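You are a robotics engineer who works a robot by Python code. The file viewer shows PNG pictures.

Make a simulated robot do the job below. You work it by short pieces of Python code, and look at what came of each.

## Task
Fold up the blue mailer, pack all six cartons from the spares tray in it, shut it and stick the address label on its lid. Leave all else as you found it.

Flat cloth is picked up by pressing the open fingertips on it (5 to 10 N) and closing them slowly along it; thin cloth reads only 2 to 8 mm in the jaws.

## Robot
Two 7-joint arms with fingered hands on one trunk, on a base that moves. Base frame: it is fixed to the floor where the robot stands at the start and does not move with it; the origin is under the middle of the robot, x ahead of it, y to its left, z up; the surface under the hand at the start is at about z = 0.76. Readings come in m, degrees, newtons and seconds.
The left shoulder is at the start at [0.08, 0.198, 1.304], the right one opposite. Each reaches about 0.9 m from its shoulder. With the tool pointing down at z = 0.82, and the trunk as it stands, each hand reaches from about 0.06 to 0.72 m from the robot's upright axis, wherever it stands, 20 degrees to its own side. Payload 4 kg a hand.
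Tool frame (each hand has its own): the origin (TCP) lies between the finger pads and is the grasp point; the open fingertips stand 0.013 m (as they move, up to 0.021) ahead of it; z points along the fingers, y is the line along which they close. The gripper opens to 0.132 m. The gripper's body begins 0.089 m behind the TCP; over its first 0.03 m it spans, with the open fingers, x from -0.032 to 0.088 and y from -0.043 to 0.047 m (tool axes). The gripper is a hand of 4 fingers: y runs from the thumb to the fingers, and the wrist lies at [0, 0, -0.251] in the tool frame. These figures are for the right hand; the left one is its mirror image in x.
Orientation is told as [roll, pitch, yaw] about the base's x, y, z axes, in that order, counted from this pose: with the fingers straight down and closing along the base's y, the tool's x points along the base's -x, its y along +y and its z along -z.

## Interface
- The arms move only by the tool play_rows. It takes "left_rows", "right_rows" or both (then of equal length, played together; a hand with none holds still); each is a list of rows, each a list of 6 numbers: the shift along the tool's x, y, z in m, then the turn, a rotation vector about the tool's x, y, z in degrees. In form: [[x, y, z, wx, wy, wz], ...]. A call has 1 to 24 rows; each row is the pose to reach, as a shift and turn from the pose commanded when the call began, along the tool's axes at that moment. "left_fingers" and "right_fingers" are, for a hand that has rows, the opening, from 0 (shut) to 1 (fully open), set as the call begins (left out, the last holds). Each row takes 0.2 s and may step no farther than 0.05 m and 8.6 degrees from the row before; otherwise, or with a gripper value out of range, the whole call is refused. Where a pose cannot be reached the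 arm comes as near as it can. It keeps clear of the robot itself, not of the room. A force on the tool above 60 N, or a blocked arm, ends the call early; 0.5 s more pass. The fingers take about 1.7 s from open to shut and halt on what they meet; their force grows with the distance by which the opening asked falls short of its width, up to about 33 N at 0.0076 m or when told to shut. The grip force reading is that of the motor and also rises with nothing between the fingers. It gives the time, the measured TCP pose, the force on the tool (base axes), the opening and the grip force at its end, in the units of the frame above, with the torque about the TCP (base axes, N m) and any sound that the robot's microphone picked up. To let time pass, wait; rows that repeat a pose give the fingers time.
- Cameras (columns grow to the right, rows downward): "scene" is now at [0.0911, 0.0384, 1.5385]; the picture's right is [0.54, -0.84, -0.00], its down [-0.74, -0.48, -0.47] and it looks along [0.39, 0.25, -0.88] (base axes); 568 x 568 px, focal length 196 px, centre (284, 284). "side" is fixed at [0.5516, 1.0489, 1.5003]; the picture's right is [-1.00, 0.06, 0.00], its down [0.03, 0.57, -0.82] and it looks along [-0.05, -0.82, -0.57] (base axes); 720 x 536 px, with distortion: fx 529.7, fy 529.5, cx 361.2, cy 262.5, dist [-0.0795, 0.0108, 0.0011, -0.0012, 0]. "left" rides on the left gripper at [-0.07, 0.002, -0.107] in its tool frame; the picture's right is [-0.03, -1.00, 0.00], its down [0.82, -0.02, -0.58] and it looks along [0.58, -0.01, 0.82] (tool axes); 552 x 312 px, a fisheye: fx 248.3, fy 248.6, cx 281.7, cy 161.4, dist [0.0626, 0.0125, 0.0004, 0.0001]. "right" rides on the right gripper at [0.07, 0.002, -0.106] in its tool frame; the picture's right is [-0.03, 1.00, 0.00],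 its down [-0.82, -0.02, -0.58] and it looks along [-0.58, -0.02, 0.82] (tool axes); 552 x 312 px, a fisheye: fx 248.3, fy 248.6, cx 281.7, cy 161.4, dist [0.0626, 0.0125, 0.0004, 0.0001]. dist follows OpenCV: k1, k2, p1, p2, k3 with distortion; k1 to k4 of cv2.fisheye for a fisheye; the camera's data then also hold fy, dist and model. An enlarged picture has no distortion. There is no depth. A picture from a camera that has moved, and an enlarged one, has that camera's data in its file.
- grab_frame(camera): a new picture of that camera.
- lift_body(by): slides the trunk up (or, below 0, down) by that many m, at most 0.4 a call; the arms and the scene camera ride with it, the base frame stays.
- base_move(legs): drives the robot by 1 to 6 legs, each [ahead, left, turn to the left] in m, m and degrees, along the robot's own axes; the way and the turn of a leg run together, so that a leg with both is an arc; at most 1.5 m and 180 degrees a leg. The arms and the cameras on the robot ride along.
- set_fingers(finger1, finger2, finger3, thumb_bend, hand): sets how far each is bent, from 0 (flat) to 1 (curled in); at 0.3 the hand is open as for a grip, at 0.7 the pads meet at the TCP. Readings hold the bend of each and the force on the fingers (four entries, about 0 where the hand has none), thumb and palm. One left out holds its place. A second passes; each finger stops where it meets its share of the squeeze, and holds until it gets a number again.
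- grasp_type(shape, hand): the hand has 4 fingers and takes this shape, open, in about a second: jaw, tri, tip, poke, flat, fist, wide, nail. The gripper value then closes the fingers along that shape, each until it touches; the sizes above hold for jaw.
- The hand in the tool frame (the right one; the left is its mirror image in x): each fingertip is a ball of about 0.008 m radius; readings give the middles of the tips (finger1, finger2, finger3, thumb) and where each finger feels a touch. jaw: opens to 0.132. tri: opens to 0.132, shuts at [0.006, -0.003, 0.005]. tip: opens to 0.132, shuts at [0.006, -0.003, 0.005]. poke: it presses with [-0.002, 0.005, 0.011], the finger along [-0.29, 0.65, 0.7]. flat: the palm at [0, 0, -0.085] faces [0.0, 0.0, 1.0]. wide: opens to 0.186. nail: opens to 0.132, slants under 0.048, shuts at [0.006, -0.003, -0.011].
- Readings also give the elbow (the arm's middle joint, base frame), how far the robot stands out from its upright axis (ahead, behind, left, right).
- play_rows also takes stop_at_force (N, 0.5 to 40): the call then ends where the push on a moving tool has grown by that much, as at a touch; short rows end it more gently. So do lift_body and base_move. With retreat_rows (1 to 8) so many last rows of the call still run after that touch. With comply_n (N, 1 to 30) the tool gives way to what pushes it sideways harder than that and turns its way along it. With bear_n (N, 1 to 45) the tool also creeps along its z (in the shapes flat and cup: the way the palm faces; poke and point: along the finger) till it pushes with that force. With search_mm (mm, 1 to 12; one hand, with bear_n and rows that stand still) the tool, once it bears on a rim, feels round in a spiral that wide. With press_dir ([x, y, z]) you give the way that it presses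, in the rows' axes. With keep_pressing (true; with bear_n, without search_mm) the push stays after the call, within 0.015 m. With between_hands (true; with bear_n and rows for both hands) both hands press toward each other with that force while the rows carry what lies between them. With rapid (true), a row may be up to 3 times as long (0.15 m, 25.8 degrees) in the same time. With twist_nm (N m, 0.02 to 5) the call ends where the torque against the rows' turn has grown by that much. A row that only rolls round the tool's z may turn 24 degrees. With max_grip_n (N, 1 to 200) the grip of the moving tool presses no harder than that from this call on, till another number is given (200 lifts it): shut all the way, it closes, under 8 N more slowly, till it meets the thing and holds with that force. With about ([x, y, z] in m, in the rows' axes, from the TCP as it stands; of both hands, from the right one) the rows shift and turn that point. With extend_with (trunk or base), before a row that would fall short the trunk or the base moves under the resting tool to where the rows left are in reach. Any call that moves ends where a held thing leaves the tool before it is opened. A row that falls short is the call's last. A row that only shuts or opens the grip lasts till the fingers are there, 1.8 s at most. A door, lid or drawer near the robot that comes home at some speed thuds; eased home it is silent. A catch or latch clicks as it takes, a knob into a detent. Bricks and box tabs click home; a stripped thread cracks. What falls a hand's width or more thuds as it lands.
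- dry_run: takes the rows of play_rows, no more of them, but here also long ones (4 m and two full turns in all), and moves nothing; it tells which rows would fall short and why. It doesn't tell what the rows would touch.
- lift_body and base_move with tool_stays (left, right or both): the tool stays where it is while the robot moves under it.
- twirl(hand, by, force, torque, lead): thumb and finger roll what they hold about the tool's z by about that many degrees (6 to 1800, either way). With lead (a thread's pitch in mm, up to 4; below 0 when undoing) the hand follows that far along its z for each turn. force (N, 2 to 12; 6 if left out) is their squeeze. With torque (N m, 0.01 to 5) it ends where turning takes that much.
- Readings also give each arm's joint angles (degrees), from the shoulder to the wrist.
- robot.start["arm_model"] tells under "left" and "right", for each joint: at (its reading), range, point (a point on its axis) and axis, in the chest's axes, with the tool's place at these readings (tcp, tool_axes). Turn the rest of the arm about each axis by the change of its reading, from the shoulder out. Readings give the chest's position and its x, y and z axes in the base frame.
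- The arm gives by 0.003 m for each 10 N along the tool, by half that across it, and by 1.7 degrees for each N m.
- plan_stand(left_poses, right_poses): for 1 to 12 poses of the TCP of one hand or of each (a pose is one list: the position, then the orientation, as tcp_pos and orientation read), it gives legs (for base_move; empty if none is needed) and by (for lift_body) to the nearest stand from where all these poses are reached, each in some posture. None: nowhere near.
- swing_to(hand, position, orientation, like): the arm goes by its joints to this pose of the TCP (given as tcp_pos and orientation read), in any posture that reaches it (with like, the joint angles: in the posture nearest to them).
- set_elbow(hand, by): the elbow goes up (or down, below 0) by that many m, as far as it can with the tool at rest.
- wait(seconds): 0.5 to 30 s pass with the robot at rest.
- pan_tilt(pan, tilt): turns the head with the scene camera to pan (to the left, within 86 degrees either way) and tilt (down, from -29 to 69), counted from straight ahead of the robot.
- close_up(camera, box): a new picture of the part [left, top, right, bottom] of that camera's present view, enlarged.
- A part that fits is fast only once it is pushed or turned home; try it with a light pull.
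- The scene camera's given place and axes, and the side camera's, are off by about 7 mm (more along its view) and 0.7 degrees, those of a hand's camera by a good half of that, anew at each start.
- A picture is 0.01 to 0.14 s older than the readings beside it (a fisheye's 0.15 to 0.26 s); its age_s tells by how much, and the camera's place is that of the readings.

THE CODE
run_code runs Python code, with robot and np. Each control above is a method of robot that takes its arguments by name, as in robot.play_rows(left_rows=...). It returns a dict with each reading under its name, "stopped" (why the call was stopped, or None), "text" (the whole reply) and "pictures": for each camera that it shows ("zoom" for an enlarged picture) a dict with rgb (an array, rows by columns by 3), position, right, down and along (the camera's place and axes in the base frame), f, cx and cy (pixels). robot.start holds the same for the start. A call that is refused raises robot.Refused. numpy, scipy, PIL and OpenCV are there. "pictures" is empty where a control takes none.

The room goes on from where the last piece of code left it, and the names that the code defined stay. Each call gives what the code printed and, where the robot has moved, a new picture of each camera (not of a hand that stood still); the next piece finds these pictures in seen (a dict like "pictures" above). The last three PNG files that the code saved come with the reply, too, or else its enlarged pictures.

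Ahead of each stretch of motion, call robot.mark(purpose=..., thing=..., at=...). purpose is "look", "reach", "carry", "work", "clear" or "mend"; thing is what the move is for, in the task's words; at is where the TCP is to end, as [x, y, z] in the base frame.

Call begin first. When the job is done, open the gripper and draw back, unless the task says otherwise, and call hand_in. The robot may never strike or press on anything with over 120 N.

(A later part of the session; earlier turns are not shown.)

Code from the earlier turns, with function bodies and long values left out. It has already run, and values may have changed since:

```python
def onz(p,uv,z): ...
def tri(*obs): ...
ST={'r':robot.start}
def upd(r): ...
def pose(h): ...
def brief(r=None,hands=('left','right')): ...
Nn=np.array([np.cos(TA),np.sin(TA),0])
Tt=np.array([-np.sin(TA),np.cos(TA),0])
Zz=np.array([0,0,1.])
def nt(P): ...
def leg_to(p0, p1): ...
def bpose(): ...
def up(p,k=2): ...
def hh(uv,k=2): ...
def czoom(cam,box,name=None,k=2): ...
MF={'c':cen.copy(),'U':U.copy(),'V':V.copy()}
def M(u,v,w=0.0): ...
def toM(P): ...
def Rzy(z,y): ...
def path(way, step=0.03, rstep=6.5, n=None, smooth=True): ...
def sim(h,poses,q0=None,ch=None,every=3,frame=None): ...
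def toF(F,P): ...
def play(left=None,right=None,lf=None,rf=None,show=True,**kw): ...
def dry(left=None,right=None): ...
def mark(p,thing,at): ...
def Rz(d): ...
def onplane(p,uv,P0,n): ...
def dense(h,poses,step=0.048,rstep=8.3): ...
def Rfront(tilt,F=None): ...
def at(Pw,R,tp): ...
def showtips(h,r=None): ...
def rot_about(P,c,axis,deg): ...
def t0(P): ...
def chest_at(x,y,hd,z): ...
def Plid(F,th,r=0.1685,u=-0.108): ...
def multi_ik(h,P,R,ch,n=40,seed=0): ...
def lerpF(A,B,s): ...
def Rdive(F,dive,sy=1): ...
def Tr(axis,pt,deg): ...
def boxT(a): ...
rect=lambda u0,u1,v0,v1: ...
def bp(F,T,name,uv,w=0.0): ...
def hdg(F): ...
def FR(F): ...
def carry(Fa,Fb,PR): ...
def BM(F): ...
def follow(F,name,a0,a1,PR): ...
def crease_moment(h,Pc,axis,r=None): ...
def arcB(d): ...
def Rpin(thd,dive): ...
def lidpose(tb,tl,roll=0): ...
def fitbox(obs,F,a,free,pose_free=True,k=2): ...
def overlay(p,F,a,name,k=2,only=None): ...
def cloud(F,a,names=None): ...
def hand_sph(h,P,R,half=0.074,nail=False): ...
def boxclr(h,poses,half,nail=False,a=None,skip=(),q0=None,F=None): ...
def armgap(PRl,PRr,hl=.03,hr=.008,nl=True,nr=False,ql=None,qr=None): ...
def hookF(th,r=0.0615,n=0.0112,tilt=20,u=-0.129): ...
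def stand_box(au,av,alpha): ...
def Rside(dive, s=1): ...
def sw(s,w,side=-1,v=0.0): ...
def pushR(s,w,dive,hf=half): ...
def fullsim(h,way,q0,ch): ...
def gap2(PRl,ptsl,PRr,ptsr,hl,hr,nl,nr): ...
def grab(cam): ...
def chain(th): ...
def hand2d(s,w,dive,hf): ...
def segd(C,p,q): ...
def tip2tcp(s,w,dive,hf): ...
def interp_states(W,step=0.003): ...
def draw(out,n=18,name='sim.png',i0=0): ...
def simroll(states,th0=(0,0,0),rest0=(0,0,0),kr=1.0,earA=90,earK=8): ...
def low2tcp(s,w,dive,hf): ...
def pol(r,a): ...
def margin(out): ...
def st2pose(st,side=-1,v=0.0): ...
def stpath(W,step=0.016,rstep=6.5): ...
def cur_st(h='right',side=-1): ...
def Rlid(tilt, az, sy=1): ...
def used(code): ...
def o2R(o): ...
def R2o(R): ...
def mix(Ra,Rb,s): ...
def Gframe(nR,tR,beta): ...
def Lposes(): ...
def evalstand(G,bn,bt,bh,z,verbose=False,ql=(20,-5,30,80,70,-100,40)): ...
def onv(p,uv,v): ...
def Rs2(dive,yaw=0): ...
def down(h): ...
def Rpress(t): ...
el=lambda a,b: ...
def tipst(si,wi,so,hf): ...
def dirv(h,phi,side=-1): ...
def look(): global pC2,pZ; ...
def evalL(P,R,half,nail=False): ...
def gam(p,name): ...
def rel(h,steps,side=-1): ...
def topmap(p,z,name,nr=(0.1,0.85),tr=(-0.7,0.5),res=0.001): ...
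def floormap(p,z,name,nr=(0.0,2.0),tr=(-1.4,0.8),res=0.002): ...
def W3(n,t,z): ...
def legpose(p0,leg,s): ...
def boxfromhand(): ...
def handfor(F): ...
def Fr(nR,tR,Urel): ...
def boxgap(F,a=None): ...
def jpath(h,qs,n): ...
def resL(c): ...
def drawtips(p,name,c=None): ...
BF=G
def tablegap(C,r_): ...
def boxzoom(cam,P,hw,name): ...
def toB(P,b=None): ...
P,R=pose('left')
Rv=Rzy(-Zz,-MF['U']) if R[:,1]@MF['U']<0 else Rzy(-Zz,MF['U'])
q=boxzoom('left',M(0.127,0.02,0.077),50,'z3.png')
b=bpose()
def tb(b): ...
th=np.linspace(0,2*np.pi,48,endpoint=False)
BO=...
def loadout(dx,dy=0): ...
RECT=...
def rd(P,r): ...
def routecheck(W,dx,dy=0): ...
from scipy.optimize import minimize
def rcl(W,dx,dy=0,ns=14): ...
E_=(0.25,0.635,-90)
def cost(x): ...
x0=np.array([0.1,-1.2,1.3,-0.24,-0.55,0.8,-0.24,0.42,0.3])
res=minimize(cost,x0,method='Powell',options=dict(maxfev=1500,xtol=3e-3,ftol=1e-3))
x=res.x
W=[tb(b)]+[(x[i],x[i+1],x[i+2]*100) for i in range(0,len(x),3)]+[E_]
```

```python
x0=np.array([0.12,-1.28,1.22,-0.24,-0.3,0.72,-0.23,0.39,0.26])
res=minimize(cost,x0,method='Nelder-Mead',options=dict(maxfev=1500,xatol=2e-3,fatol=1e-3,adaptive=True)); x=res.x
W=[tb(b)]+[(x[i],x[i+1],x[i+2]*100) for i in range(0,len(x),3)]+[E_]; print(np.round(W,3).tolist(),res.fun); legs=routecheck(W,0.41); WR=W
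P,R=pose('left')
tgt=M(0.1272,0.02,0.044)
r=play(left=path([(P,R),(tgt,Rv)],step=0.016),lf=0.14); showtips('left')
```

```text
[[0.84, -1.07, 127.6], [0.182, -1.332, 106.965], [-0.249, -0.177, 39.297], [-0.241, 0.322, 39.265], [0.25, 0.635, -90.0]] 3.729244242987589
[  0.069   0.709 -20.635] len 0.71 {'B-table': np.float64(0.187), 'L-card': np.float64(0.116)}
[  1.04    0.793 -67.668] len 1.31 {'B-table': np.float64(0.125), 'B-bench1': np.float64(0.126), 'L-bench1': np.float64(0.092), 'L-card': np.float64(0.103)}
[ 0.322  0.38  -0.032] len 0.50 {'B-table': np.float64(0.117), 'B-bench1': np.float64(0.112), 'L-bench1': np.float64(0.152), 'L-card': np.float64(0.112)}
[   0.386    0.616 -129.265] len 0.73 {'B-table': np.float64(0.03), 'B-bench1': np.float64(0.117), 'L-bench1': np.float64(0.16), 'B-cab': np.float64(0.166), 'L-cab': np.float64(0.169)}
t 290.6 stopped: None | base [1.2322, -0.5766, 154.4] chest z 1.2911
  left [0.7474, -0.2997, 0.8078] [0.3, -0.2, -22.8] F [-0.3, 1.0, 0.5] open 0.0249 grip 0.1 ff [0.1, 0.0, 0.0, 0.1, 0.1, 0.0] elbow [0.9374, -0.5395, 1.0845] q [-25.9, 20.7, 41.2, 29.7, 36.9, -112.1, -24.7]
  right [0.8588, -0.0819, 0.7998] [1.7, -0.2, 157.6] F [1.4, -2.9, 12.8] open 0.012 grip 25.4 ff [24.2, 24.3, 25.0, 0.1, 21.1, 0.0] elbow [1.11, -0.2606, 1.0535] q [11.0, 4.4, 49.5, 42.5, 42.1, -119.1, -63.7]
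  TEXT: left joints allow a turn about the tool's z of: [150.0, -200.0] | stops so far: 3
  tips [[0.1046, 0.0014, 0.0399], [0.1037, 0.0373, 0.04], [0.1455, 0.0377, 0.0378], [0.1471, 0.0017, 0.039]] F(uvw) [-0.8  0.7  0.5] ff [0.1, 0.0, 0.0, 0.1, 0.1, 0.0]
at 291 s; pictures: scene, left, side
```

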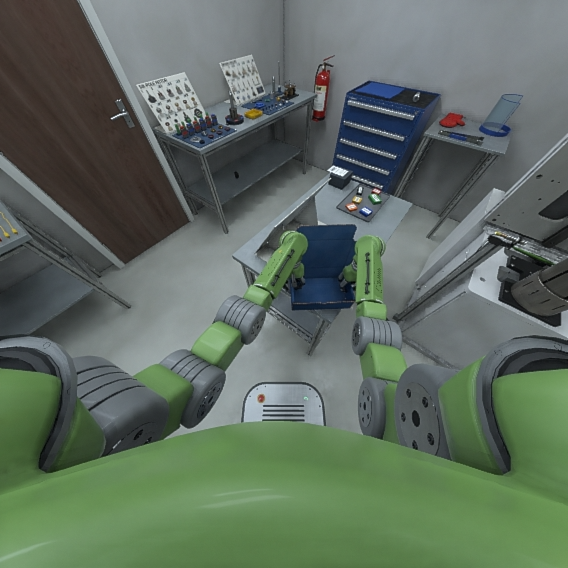

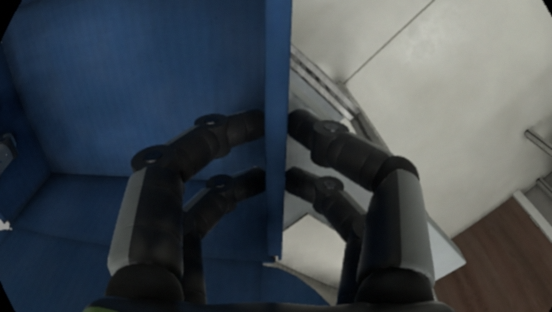

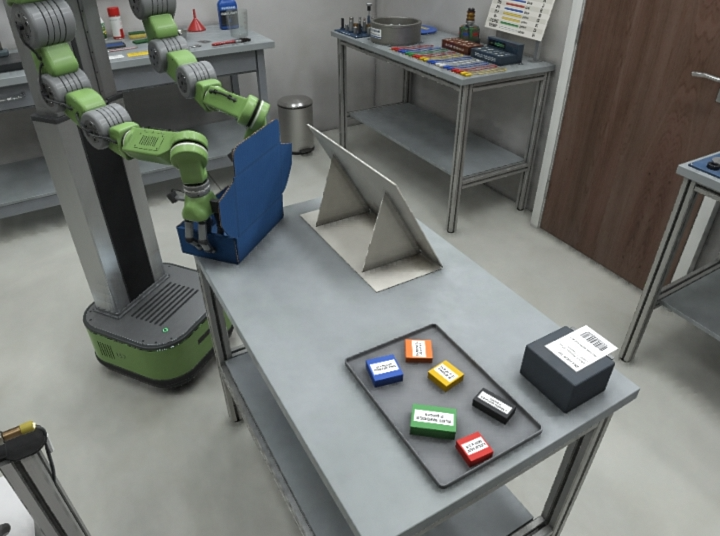

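```python
P,R=pose('left'); Pr,Rr=pose('right')
r=play(left=[(P+0.001*MF['U'],R)]*3,right=[(Pr+0.002*Zz,Rr),(Pr+0.004*Zz,Rr),(Pr+0.005*Zz,Rr)],lf=0.0,max_grip_n=20); showtips('left'); showtips('right')
# check the carry pose
b=bpose(); fw=Rz(b[2])[:,0]; lf_=Rz(b[2])[:,1]
D=-0.13*fw+0.166*lf_
for h in ('left','right'):
    P,R=pose(h); ps=path([(P,R),(P+0.03*Zz+0.1*D,R),(P+0.045*Zz+D,R)]); sim(h,ps,every=3,frame=toB)
```

```text
t 292.2 stopped: None | base [1.2321, -0.5766, 154.4] chest z 1.2913
  left [0.7445, -0.3009, 0.8068] [0.4, -0.2, -22.8] F [2.2, 2.8, 0.3] open 0.0045 grip 20.1 ff [19.7, 19.1, 18.3, 0.0, 18.0, 0.0] elbow [0.9375, -0.5439, 1.085] q [-25.7, 20.2, 41.6, 30.1, 37.0, -112.1, -24.8]
  right [0.859, -0.0816, 0.8004] [1.9, -0.1, 157.6] F [-1.4, -1.8, 3.3] open 0.0116 grip 20.2 ff [18.2, 19.9, 20.3, 0.1, 16.0, 0.0] elbow [1.1094, -0.2591, 1.0545] q [11.0, 4.0, 50.1, 42.6, 42.5, -119.6, -63.4]
  TEXT: left joints allow a turn about the tool's z of: [150.0, -200.0] | right joints allow a turn about the tool's z of: [240.0, -110.0] | stops so far: 3
  tips [[0.117, 0.0038, 0.0396], [0.1167, 0.0398, 0.0385], [0.135, 0.0407, 0.0378], [0.1354, 0.0036, 0.0401]] F(uvw) [-3.4 -0.9  0.3] ff [19.7, 19.1, 18.3, 0.0, 18.0, 0.0]
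  touch [[-0.0179, 0.0071, 0.005], [0.0185, 0.0073, 0.0054], [0.0177, -0.003, 0.0045], [-0.018, -0.0036, 0.0042]]
  tips [[-0.1112, -0.0165, 0.034], [-0.1115, 0.0198, 0.0323], [-0.1305, 0.0193, 0.0322], [-0.1295, -0.0171, 0.0329]] F(uvw) [2.2 0.6 3.3] ff [18.2, 19.9, 20.3, 0.1, 16.0, 0.0]
  touch [[0.0177, 0.0046, 0.0025], [-0.0176, 0.0026, 0.003], [-0.0173, -0.0055, 0.0042], [0.0192, -0.0059, 0.0033]]
0 q [ -25   15   49   32   41 -119  -23] err 0.000 tcp [[ 0.549 -0.026  0.833]] wrist [[ 0.55  -0.024  1.085]] elbow [[0.271 0.104 1.088]]
3 q [ -21   -4   64   42   46 -127  -21] err 0.000 tcp [[0.508 0.027 0.847]] wrist [[0.509 0.029 1.098]] elbow [[0.222 0.137 1.071]]
6 q [ -14  -25   75   56   50 -133  -24] err 0.000 tcp [[0.451 0.099 0.852]] wrist [[0.452 0.101 1.103]] elbow [[0.157 0.173 1.058]]
7 q [ -10  -33   77   62   50 -134  -27] err 0.000 tcp [[0.429 0.128 0.852]] wrist [[0.43  0.13  1.103]] elbow [[0.131 0.182 1.055]]
0 q [   9    0   56   44   46 -125  -58] err 0.000 tcp [[ 0.541 -0.273  0.827]] wrist [[ 0.541 -0.281  1.078]] elbow [[ 0.238 -0.231  1.06 ]]
3 q [   3  -14   67   51   49 -130  -49] err 0.000 tcp [[ 0.499 -0.22   0.841]] wrist [[ 0.499 -0.229  1.092]] elbow [[ 0.195 -0.211  1.055]]
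6 q [  -8  -30   75   59   50 -132  -37] err 0.000 tcp [[ 0.443 -0.148  0.845]] wrist [[ 0.443 -0.157  1.096]] elbow [[ 0.141 -0.196  1.053]]
7 q [ -13  -35   77   62   50 -132  -32] err 0.000 tcp [[ 0.42  -0.119  0.845]] wrist [[ 0.42  -0.128  1.097]] elbow [[ 0.124 -0.194  1.054]]
at 292 s; pictures: scene, left, side
```

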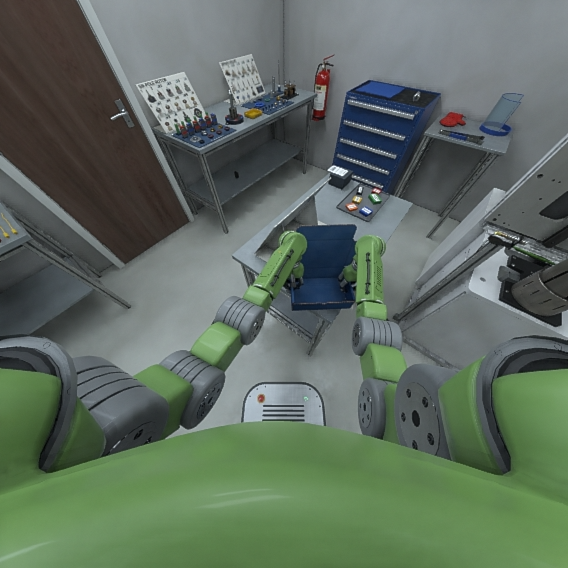

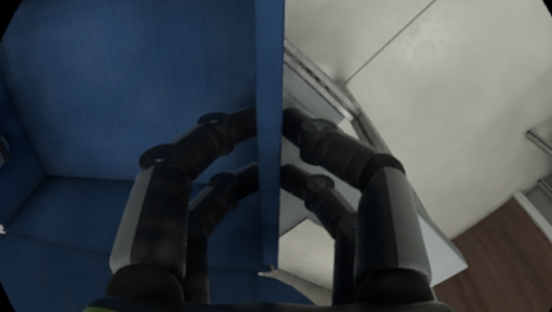

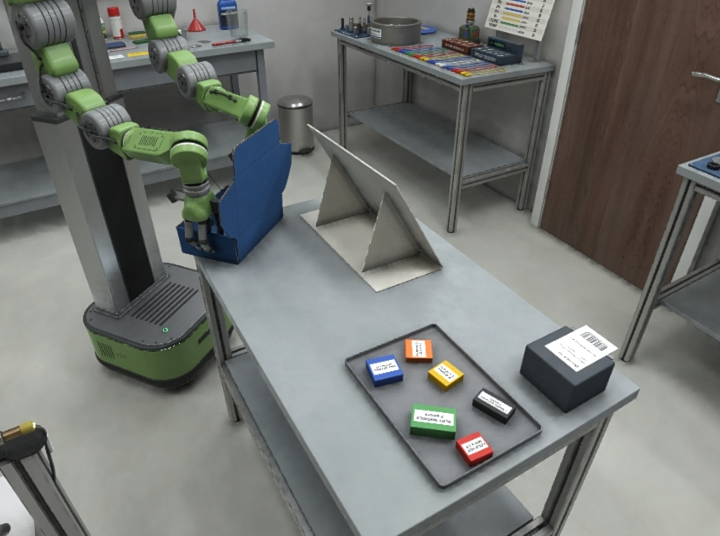

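```python
BF0=dict(BF); BF0['c']=BF['c']+0.003*BF['U']
def twohand(c0,way,step=0.03,n=None):
    # way: list of (centre, yaw change deg)
    ps=path([(c0,np.eye(3))]+[(c,Rz(a)) for c,a in way],step=step,n=n); out={}
    for h in ('left','right'):
        P,R=pose(h); out[h]=[(c+Q@(P-c0),Q@R) for c,Q in ps]
    return out
c0=BF0['c']; b=bpose()
c1=np.array([b[0],b[1],0])+0.415*fw+(c0[2]+0.055)*Zz
o=twohand(c0,[(c0+0.025*Zz+0.06*(c1-c0)*[1,1,0],0),(c1,-2.8)],step=0.028)
print(len(o['left'])); dry(o['left'],o['right'])
HREL={h:(toF(BF0,pose(h)[0]),BM(BF0).T@pose(h)[1]) for h in ('left','right')}
mark('carry','blue mailer',o['left'][-1][0])
r=play(left=o['left'],right=o['right'])
if not r['stopped']:
    r=upd(robot.lift_body(by=0.065)); brief(r)
```

```text
9
every row is in reach
left fingertips at the last pose, as now bent (base frame): [[0.808, -0.498, 0.858], [0.775, -0.483, 0.858], [0.767, -0.5, 0.858], [0.8, -0.515, 0.859]]
right fingertips at the last pose, as now bent (base frame): [[0.924, -0.303, 0.851], [0.892, -0.287, 0.85], [0.9, -0.27, 0.849], [0.933, -0.286, 0.85]]
t 294.5 stopped: None | base [1.2322, -0.5767, 154.4] chest z 1.2911
  left [0.7868, -0.4992, 0.8645] [0.2, 0.1, -25.9] F [1.6, 1.4, -0.3] open 0.0045 grip 19.9 ff [19.1, 20.6, 18.2, 0.0, 19.1, 0.1] elbow [1.0333, -0.6809, 1.0612] q [-11.1, -32.3, 79.9, 59.3, 51.0, -135.7, -28.2]
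  right [0.9142, -0.2881, 0.8527] [1.7, -0.4, 154.5] F [-1.6, -1.5, -0.8] open 0.0115 grip 19.8 ff [19.0, 18.1, 20.3, 0.0, 14.4, 0.0] elbow [1.2167, -0.3538, 1.0576] q [-12.3, -39.0, 81.0, 63.0, 49.7, -131.6, -29.5]
  TEXT: left joints allow a turn about the tool's z of: [160.0, -200.0] | right joints allow a turn about the tool's z of: [200.0, -160.0] | stops so far: 3
t 295.9 stopped: None | base [1.2322, -0.5766, 154.4] chest z 1.3536
  left [0.7862, -0.4992, 0.9277] [0.0, -0.2, -25.8] F [2.3, 3.2, -0.6] open 0.0045 grip 19.9 ff [19.8, 20.6, 18.3, 0.1, 18.2, 0.1] elbow [1.0295, -0.6839, 1.1232] q [-11.2, -32.0, 79.8, 59.5, 51.8, -137.0, -27.3]
  right [0.9137, -0.2868, 0.9182] [1.9, -0.1, 154.7] F [-1.9, -2.8, 0.4] open 0.0109 grip 19.5 ff [18.4, 18.3, 18.2, 0.0, 14.6, 0.0] elbow [1.2138, -0.3527, 1.1227] q [-12.1, -39.1, 81.8, 62.6, 50.3, -132.1, -29.4]
at 296 s; pictures: scene, right, left, side
```

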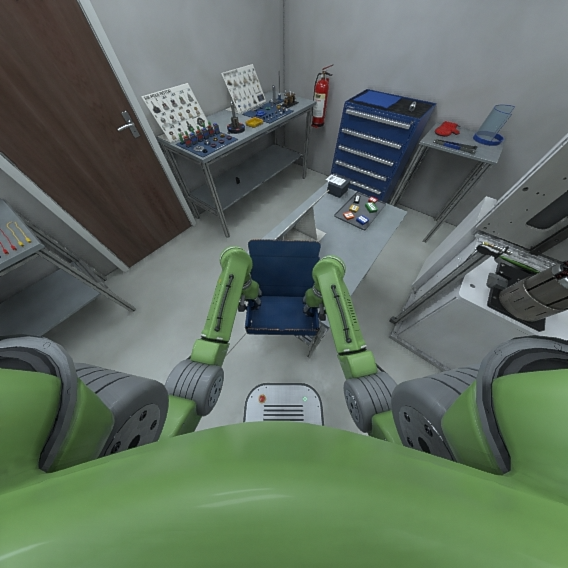

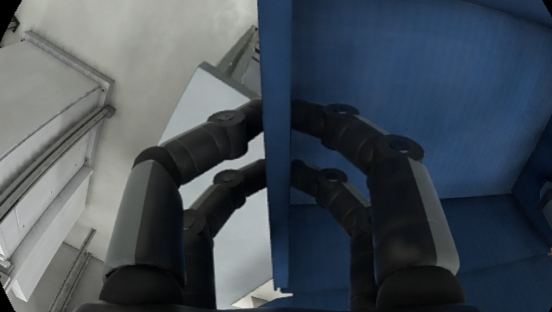

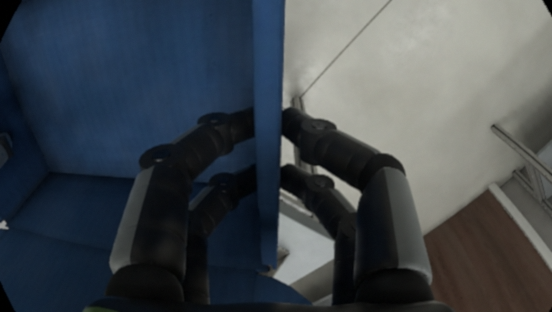

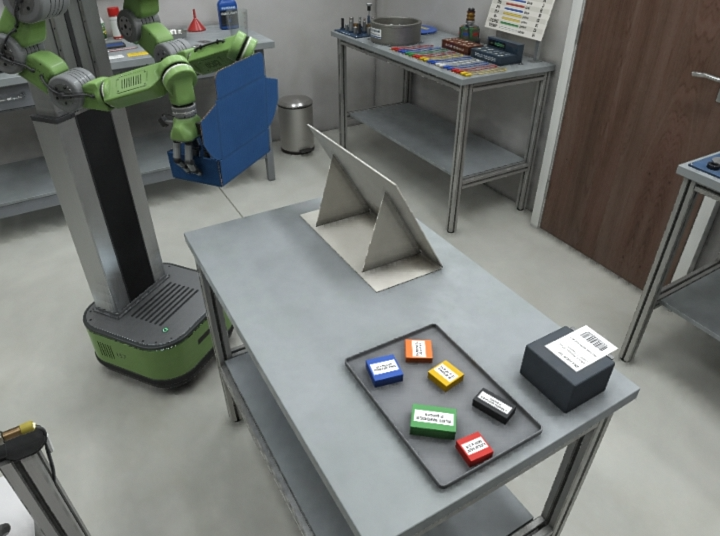

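```python
WR=[tb(bpose()),(0.182,-1.32,107),(-0.249,-0.177,39.3),(-0.241,0.322,39.3),E_]
legs=routecheck(WR,0.415); print(ST['r']['stands out'])
mark('carry','blue mailer',W3(0.375,0.21,0.93))
r=upd(robot.base_move(legs=legs[:3])); brief(r); print(tb(bpose()))
```

```text
[  0.08    0.703 -20.6  ] len 0.71 {'B-table': np.float64(0.187), 'L-card': np.float64(0.107)}
[  1.028   0.789 -67.7  ] len 1.30 {'B-table': np.float64(0.125), 'B-bench1': np.float64(0.126), 'L-bench1': np.float64(0.093), 'L-card': np.float64(0.102)}
[0.322 0.381 0.   ] len 0.50 {'B-table': np.float64(0.117), 'B-bench1': np.float64(0.112), 'L-bench1': np.float64(0.152), 'L-card': np.float64(0.112)}
[   0.387    0.616 -129.3  ] len 0.73 {'B-table': np.float64(0.03), 'B-bench1': np.float64(0.116), 'L-bench1': np.float64(0.16), 'B-cab': np.float64(0.166), 'L-cab': np.float64(0.169)}
[0.496, 0.275, 0.278, 0.283]
t 309.1 stopped: None | base [-0.3403, 0.1794, 65.7] chest z 1.3522
  left [-0.2781, 0.6316, 0.9286] [0.0, -0.2, -114.4] F [3.0, -1.4, -0.7] open 0.0045 grip 20.0 ff [19.6, 20.3, 18.1, 0.1, 18.0, 0.0] elbow [-0.4515, 0.384, 1.1262] q [-11.2, -32.0, 79.9, 59.5, 51.9, -137.1, -27.2]
  right [-0.0635, 0.5096, 0.917] [1.6, 0.3, 66.2] F [-2.6, 2.6, -1.0] open 0.0107 grip 20.1 ff [17.5, 19.1, 17.9, 0.1, 14.8, 0.1] elbow [-0.1191, 0.2085, 1.1246] q [-12.2, -39.0, 82.0, 62.1, 50.4, -132.4, -29.1]
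(np.float64(-0.223), np.float64(0.314), 38.9)
at 309 s; pictures: scene, right, left, side
```

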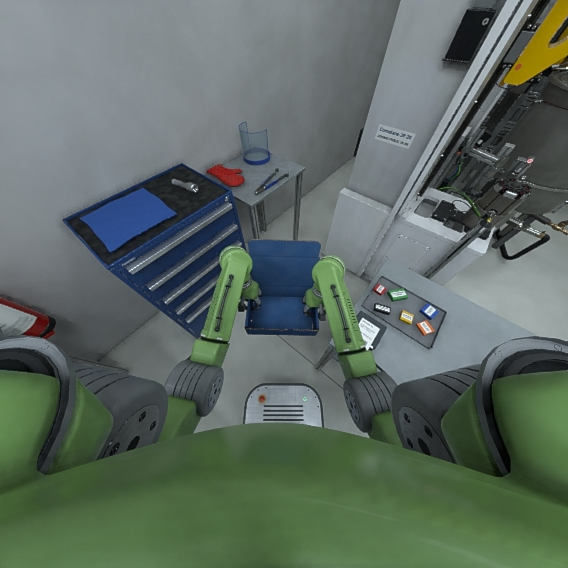

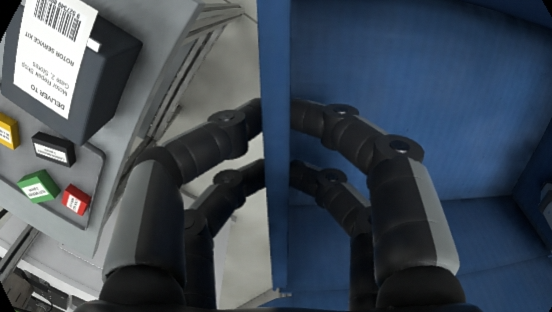

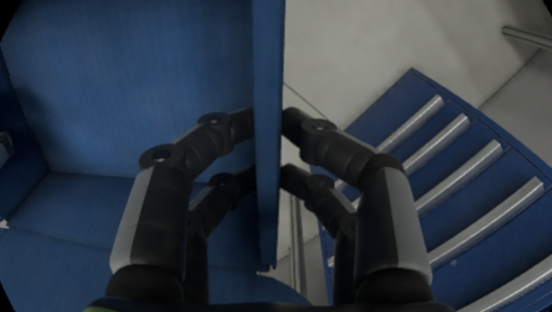

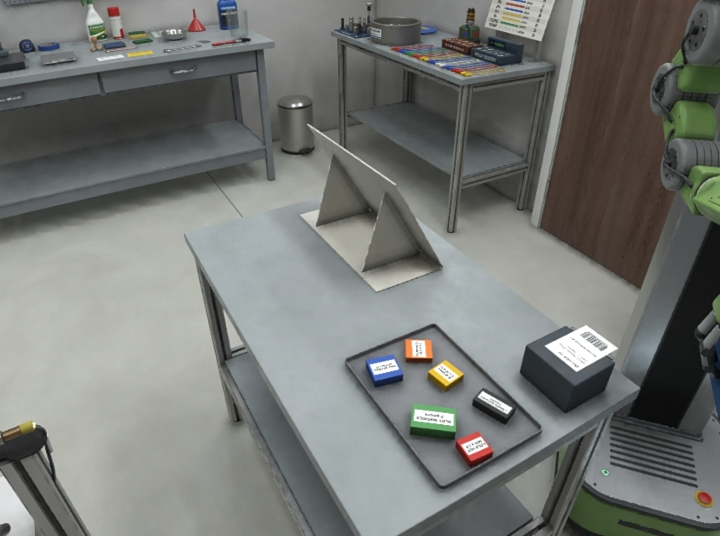

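```python
ps=grab('scene'); floormap(ps,0.0,'a.png',nr=(-0.8,1.3),tr=(-0.2,1.8),res=0.002)
pA=czoom('scene',[345,265,455,375],'b.png')
pR=czoom('right',[0,0,200,200],'c.png')
pSd=czoom('side',[500,305,650,420]); pSc=czoom('side',[335,315,555,495])
```

```text
at 309 s; pictures: a.png, b.png, c.png
```

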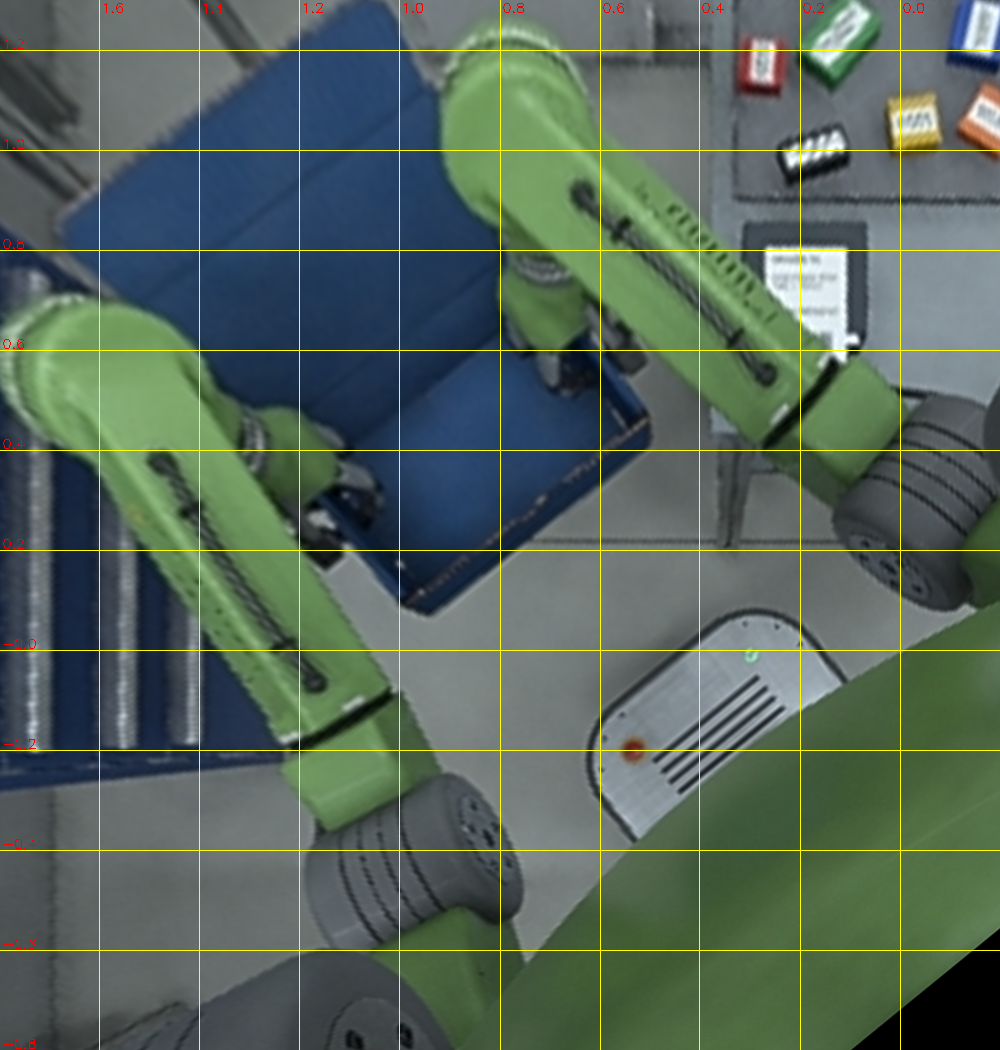

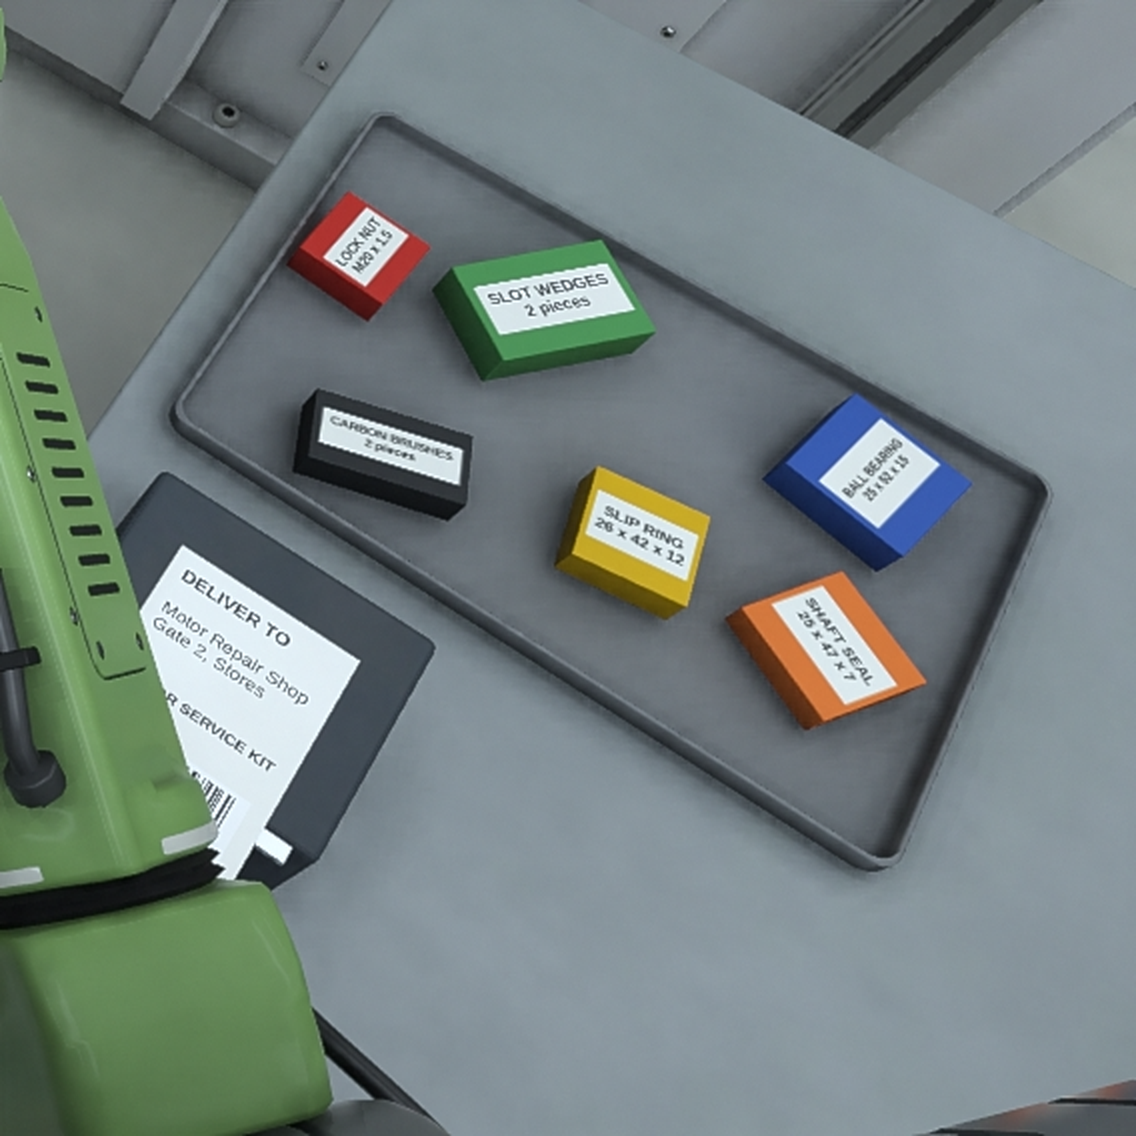

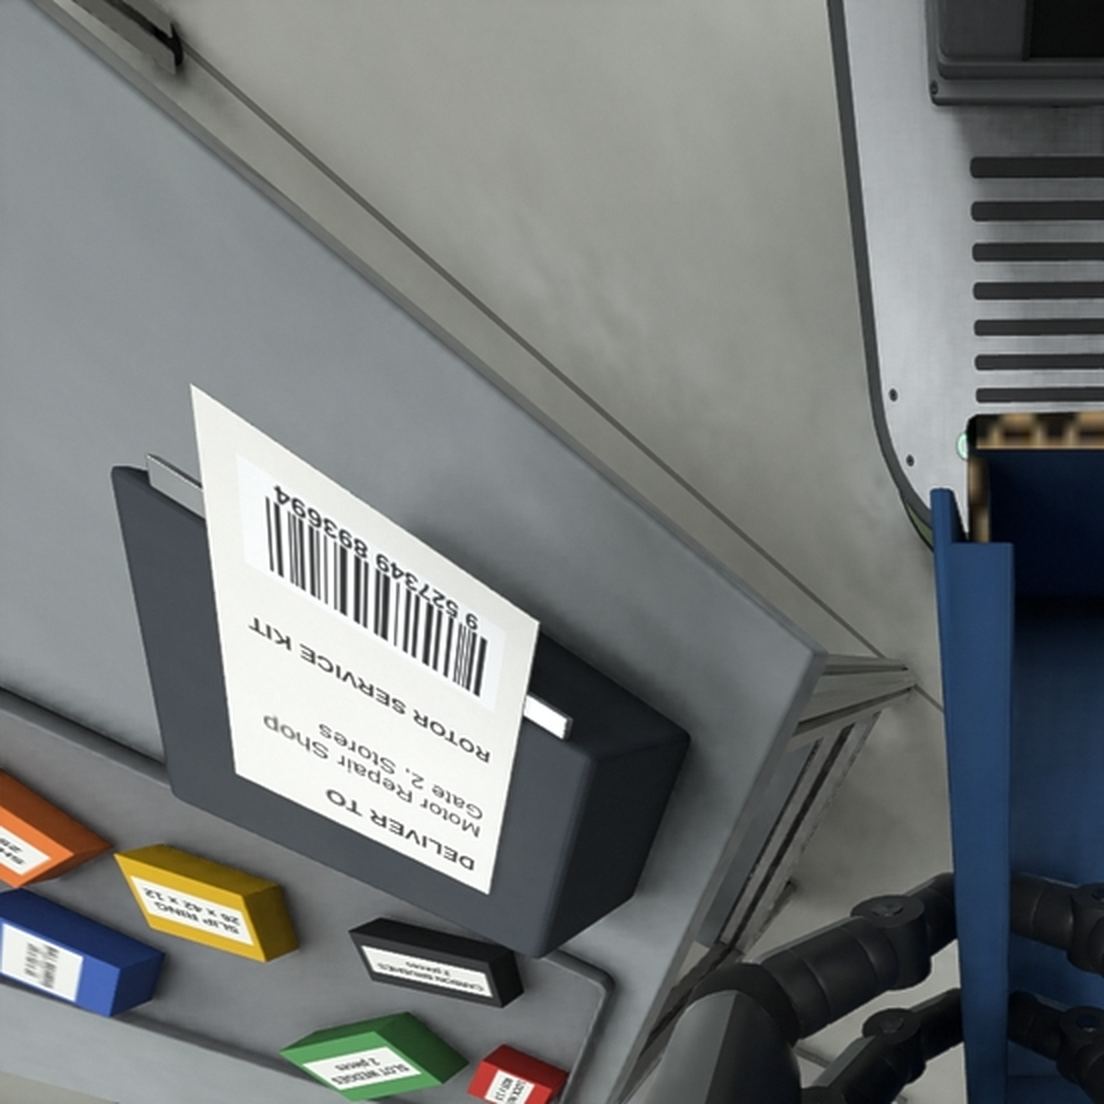

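```python
up(pSd,2).save('a.png'); up(pSc,2).save('b.png'); print(pSd['rgb'].shape,pSc['rgb'].shape)
```

```text
(540, 720, 3) (540, 720, 3)
at 309 s; pictures: a.png, b.png
```

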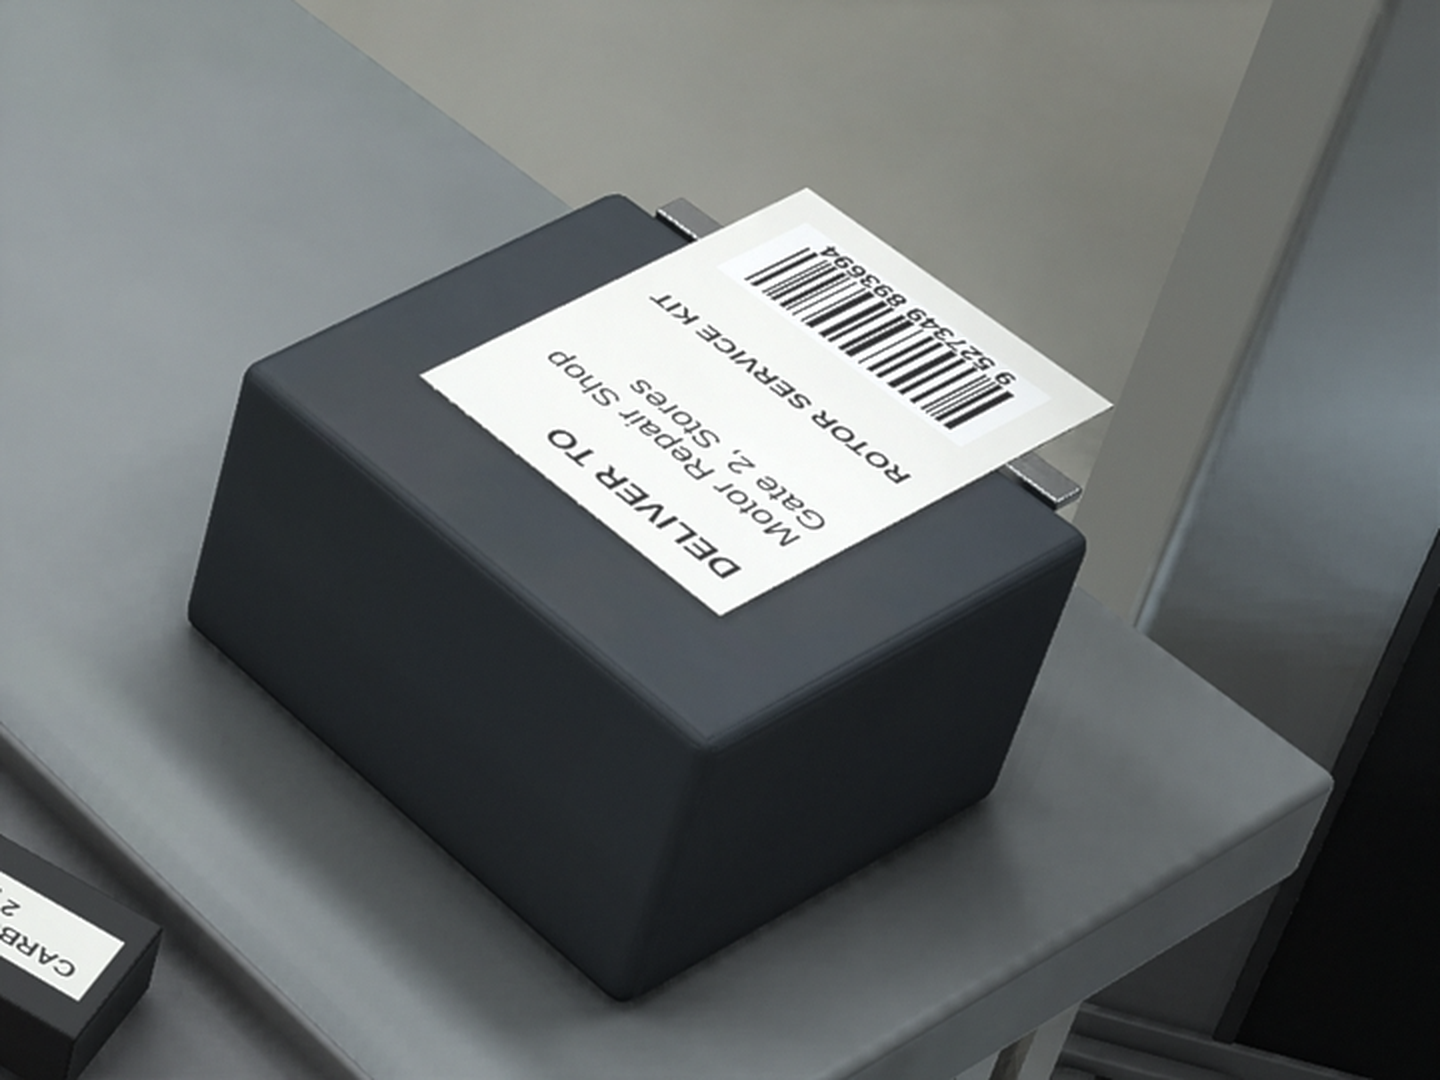

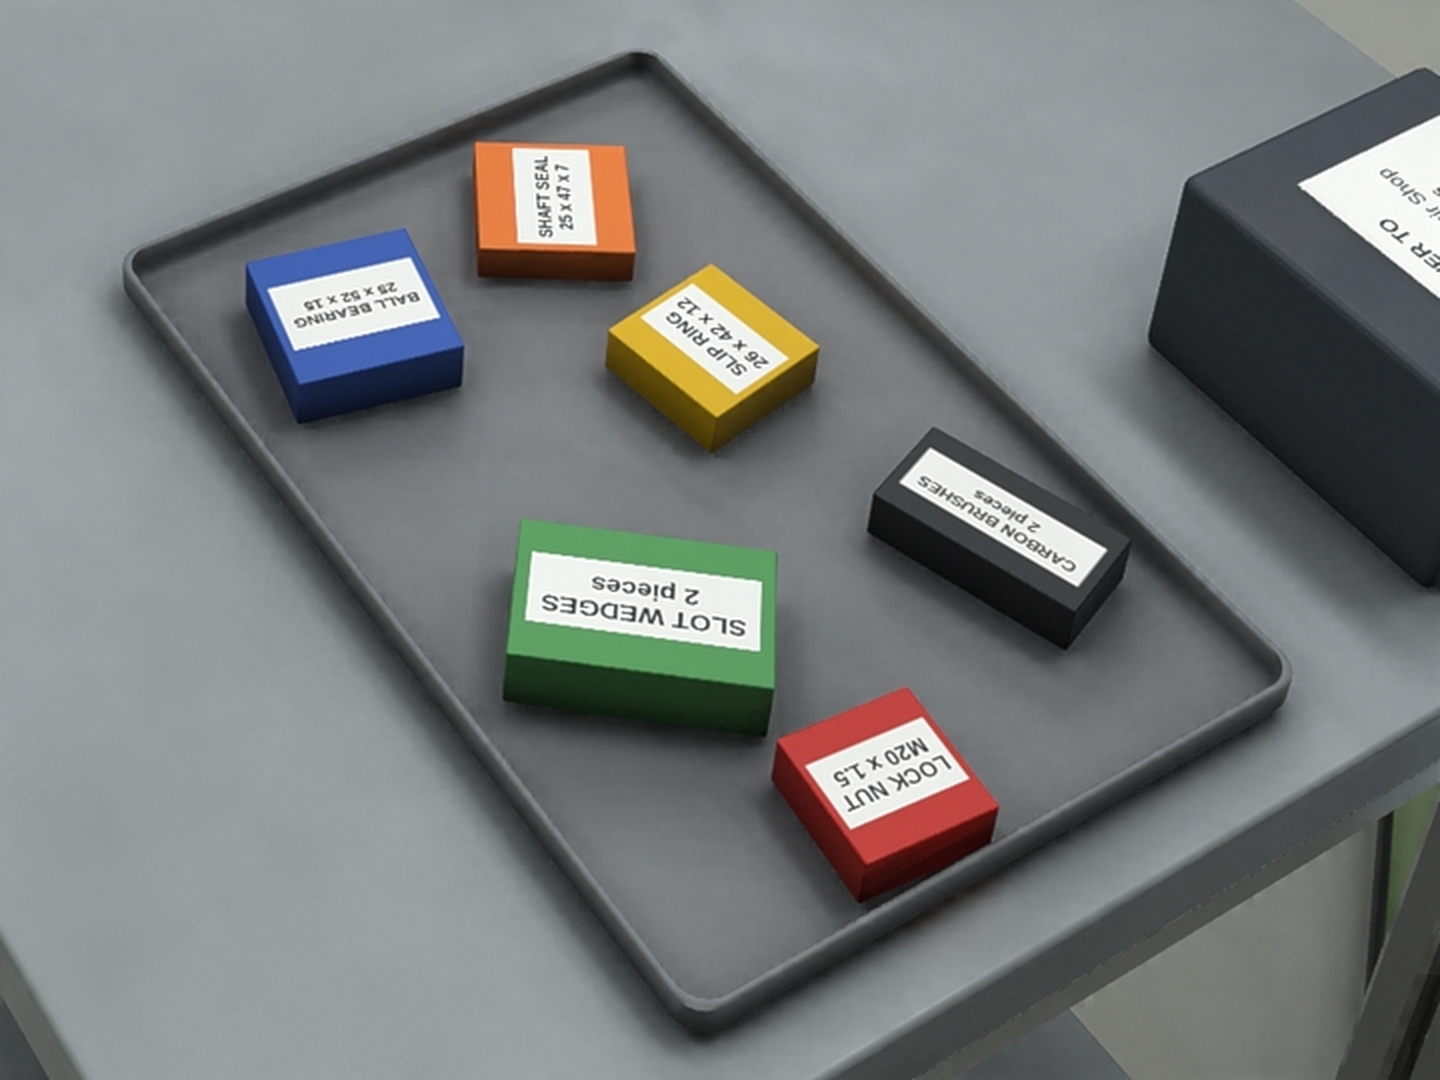

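```python
LB={}
for k,obs in {'A':[(pSd,(722,614)),(pR,(489,893)),(pA,(184,546))],'B':[(pSd,(420,375)),(pR,(237,773)),(pA,(360,661))],'C':[(pSd,(807,188)),(pR,(191,385))],'D':[(pSd,(1113,407)),(pR,(538,622))],'barT':[(pSd,(680,198)),(pR,(149,455))],'barL':[(pSd,(1080,490)),(pR,(571,719))]}.items():
    X,e=tri(*[(p_,hh(uv)) for p_,uv in obs]); LB[k]=X; print(k,np.round([X@Nn,X@Tt,X[2]],4),np.round(e,4))
print('disp base',nt(onz(pSd,[hh((190,620)),hh((622,1000)),hh((990,795))],0.7607)).tolist(),'table corner',nt(onz(pSd,[hh((1333,778))],0.7607)))
print('tray',nt(onz(pA,[hh((385,113)),hh((1052,490)),hh((885,868)),hh((172,418))],0.773)).tolist(),nt(onz(pSc,[hh((700,1020)),hh((125,260)),hh((645,50)),hh((1290,680))],0.773)).tolist())
CO={'red':([(350,192),(430,245),(383,305),(300,250)],[(905,688),(998,808),(868,865),(777,740)]),
'green':([(454,267),(603,240),(656,333),(503,362)],[(521,520),(778,552),(773,688),(508,654)]),
'black':([(317,390),(473,434),(467,487),(308,441)],[(934,428),(1131,540),(1075,612),(874,495)]),
'yellow':([(597,466),(711,512),(690,602),(572,554)],[(711,264),(819,349),(716,419),(608,333)]),
'blue':([(854,395),(971,483),(902,557),(782,464)],[(247,265),(405,229),(463,345),(302,384)]),
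'orange':([(841,572),(926,684),(822,722),(744,606)],[(475,142),(625,146),(635,253),(479,249)])}
CT={}
for k,(a,s) in CO.items():
    A=onz(pA,[hh(x) for x in a],0.782); S=onz(pSc,[hh(x) for x in s],0.782); X=[];E=[]
    for i in range(4):
        j=np.argmin(np.linalg.norm((S-S.mean(0))-(A[i]-A.mean(0)),axis=1)); x,e=tri((pA,hh(a[i])),(pSc,hh(s[j]))); X.append(x);E.append(e[0])
    X=np.array(X); e1=(X[1]-X[0]+X[2]-X[3])/2; e2=(X[3]-X[0]+X[2]-X[1])/2
    ang=lambda e:np.degrees(np.arctan2(e@Tt,e@Nn))
    CT[k]=dict(c=X.mean(0),X=X,l1=np.linalg.norm(e1),l2=np.linalg.norm(e2),a1=ang(e1),a2=ang(e2))
    print(k,np.round([X.mean(0)@Nn,X.mean(0)@Tt,X[:,2].mean()],4),'e1 %.4f @%.1f  e2 %.4f @%.1f'%(np.linalg.norm(e1),ang(e1),np.linalg.norm(e2),ang(e2)),'res',np.round(np.mean(E),4))
```

```text
A [0.3117 0.3236 0.8361] [0.0009 0.0018 0.0011]
B [0.3121 0.2476 0.8359] [0.0009 0.0015 0.0009]
C [0.1988 0.2481 0.8362] [0.001 0.001]
D [0.1987 0.324  0.8359] [0.001 0.001]
barT [0.223  0.236  0.8347] [0.0011 0.0011]
barL [0.2226 0.3359 0.8342] [0.0016 0.0016]
disp base [[0.337, 0.226, 0.761], [0.336, 0.342, 0.761], [0.231, 0.343, 0.761]] table corner [[0.166 0.376 0.761]]
tray [[0.619, 0.348, 0.773], [0.615, 0.033, 0.773], [0.401, 0.037, 0.773], [0.401, 0.351, 0.773]] [[0.619, 0.351, 0.773], [0.616, 0.034, 0.773], [0.402, 0.036, 0.773], [0.407, 0.351, 0.773]]
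red [0.5333 0.3222 0.782 ] e1 0.0429 @-95.0  e2 0.0435 @175.3 res 0.0003
green [0.5582 0.2434 0.7862] e1 0.0755 @-39.4  e2 0.0498 @-130.1 res 0.0002
black [0.4461 0.2715 0.7848] e1 0.0667 @-70.3  e2 0.0309 @-165.0 res 0.0003
yellow [0.4742 0.168  0.7816] e1 0.0468 @-79.6  e2 0.0476 @-170.9 res 0.0003
blue [0.5659 0.0985 0.783 ] e1 0.0551 @-102.5  e2 0.0551 @167.3 res 0.0003
orange [0.478  0.0857 0.778 ] e1 0.0522 @-123.0  e2 0.0516 @147.2 res 0.0003
at 309 s; pictures: none, as the robot has not moved
```

```python
E_=(0.245,0.63,-90)
RECT['table']=(0.185,0.755,-0.62,0.365); RECT['cab']=(-0.3,1.12,1.18,1.8)
legs=routecheck([tb(bpose()),E_],0.415)
a=tb(bpose()); print([round(rd(BO@Rz(p_[2])[:2,:2].T+p_[:2],RECT['table']),3) for p_ in [legpose(a,legs[0],s) for s in np.linspace(0,1,11)]])
mark('carry','blue mailer',W3(0.37,0.2,0.93))
r=upd(robot.base_move(legs=legs)); brief(r); print(tb(bpose()))
```

```text
[   0.357    0.607 -128.9  ] len 0.70 {'B-table': np.float64(0.025), 'B-bench1': np.float64(0.134), 'L-bench1': np.float64(0.179), 'B-cab': np.float64(0.187), 'L-cab': np.float64(0.194)}
[np.float64(0.114), np.float64(0.126), np.float64(0.13), np.float64(0.129), np.float64(0.125), np.float64(0.119), np.float64(0.104), np.float64(0.088), np.float64(0.072), np.float64(0.05), np.float64(0.025)]
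t 319.1 stopped: stopped in leg 1: the robot was blocked (the scanner: something stands in the base's way); the commanded pose is now the measured one | base [-0.096, 0.6703, -57.6] chest z 1.3524
  left [0.2472, 0.3705, 0.9298] [-0.1, -0.1, 122.2] F [-1.0, -1.2, -0.1] open 0.004 grip 20.0 ff [18.5, 19.5, 19.4, 0.0, 17.3, 0.0] elbow [0.1374, 0.654, 1.1273] q [-11.3, -32.0, 79.9, 59.5, 51.8, -137.1, -27.0]
  right [0.0288, 0.2583, 0.9166] [1.7, 0.1, -57.2] F [0.8, 0.3, -0.5] open 0.0107 grip 20.1 ff [16.5, 18.7, 18.7, 0.1, 15.1, 0.1] elbow [-0.1938, 0.474, 1.1265] q [-12.3, -38.9, 82.1, 62.0, 50.3, -132.5, -29.0]
(np.float64(0.217), np.float64(0.642), -84.4)
at 319 s; pictures: scene, right, left, side
```

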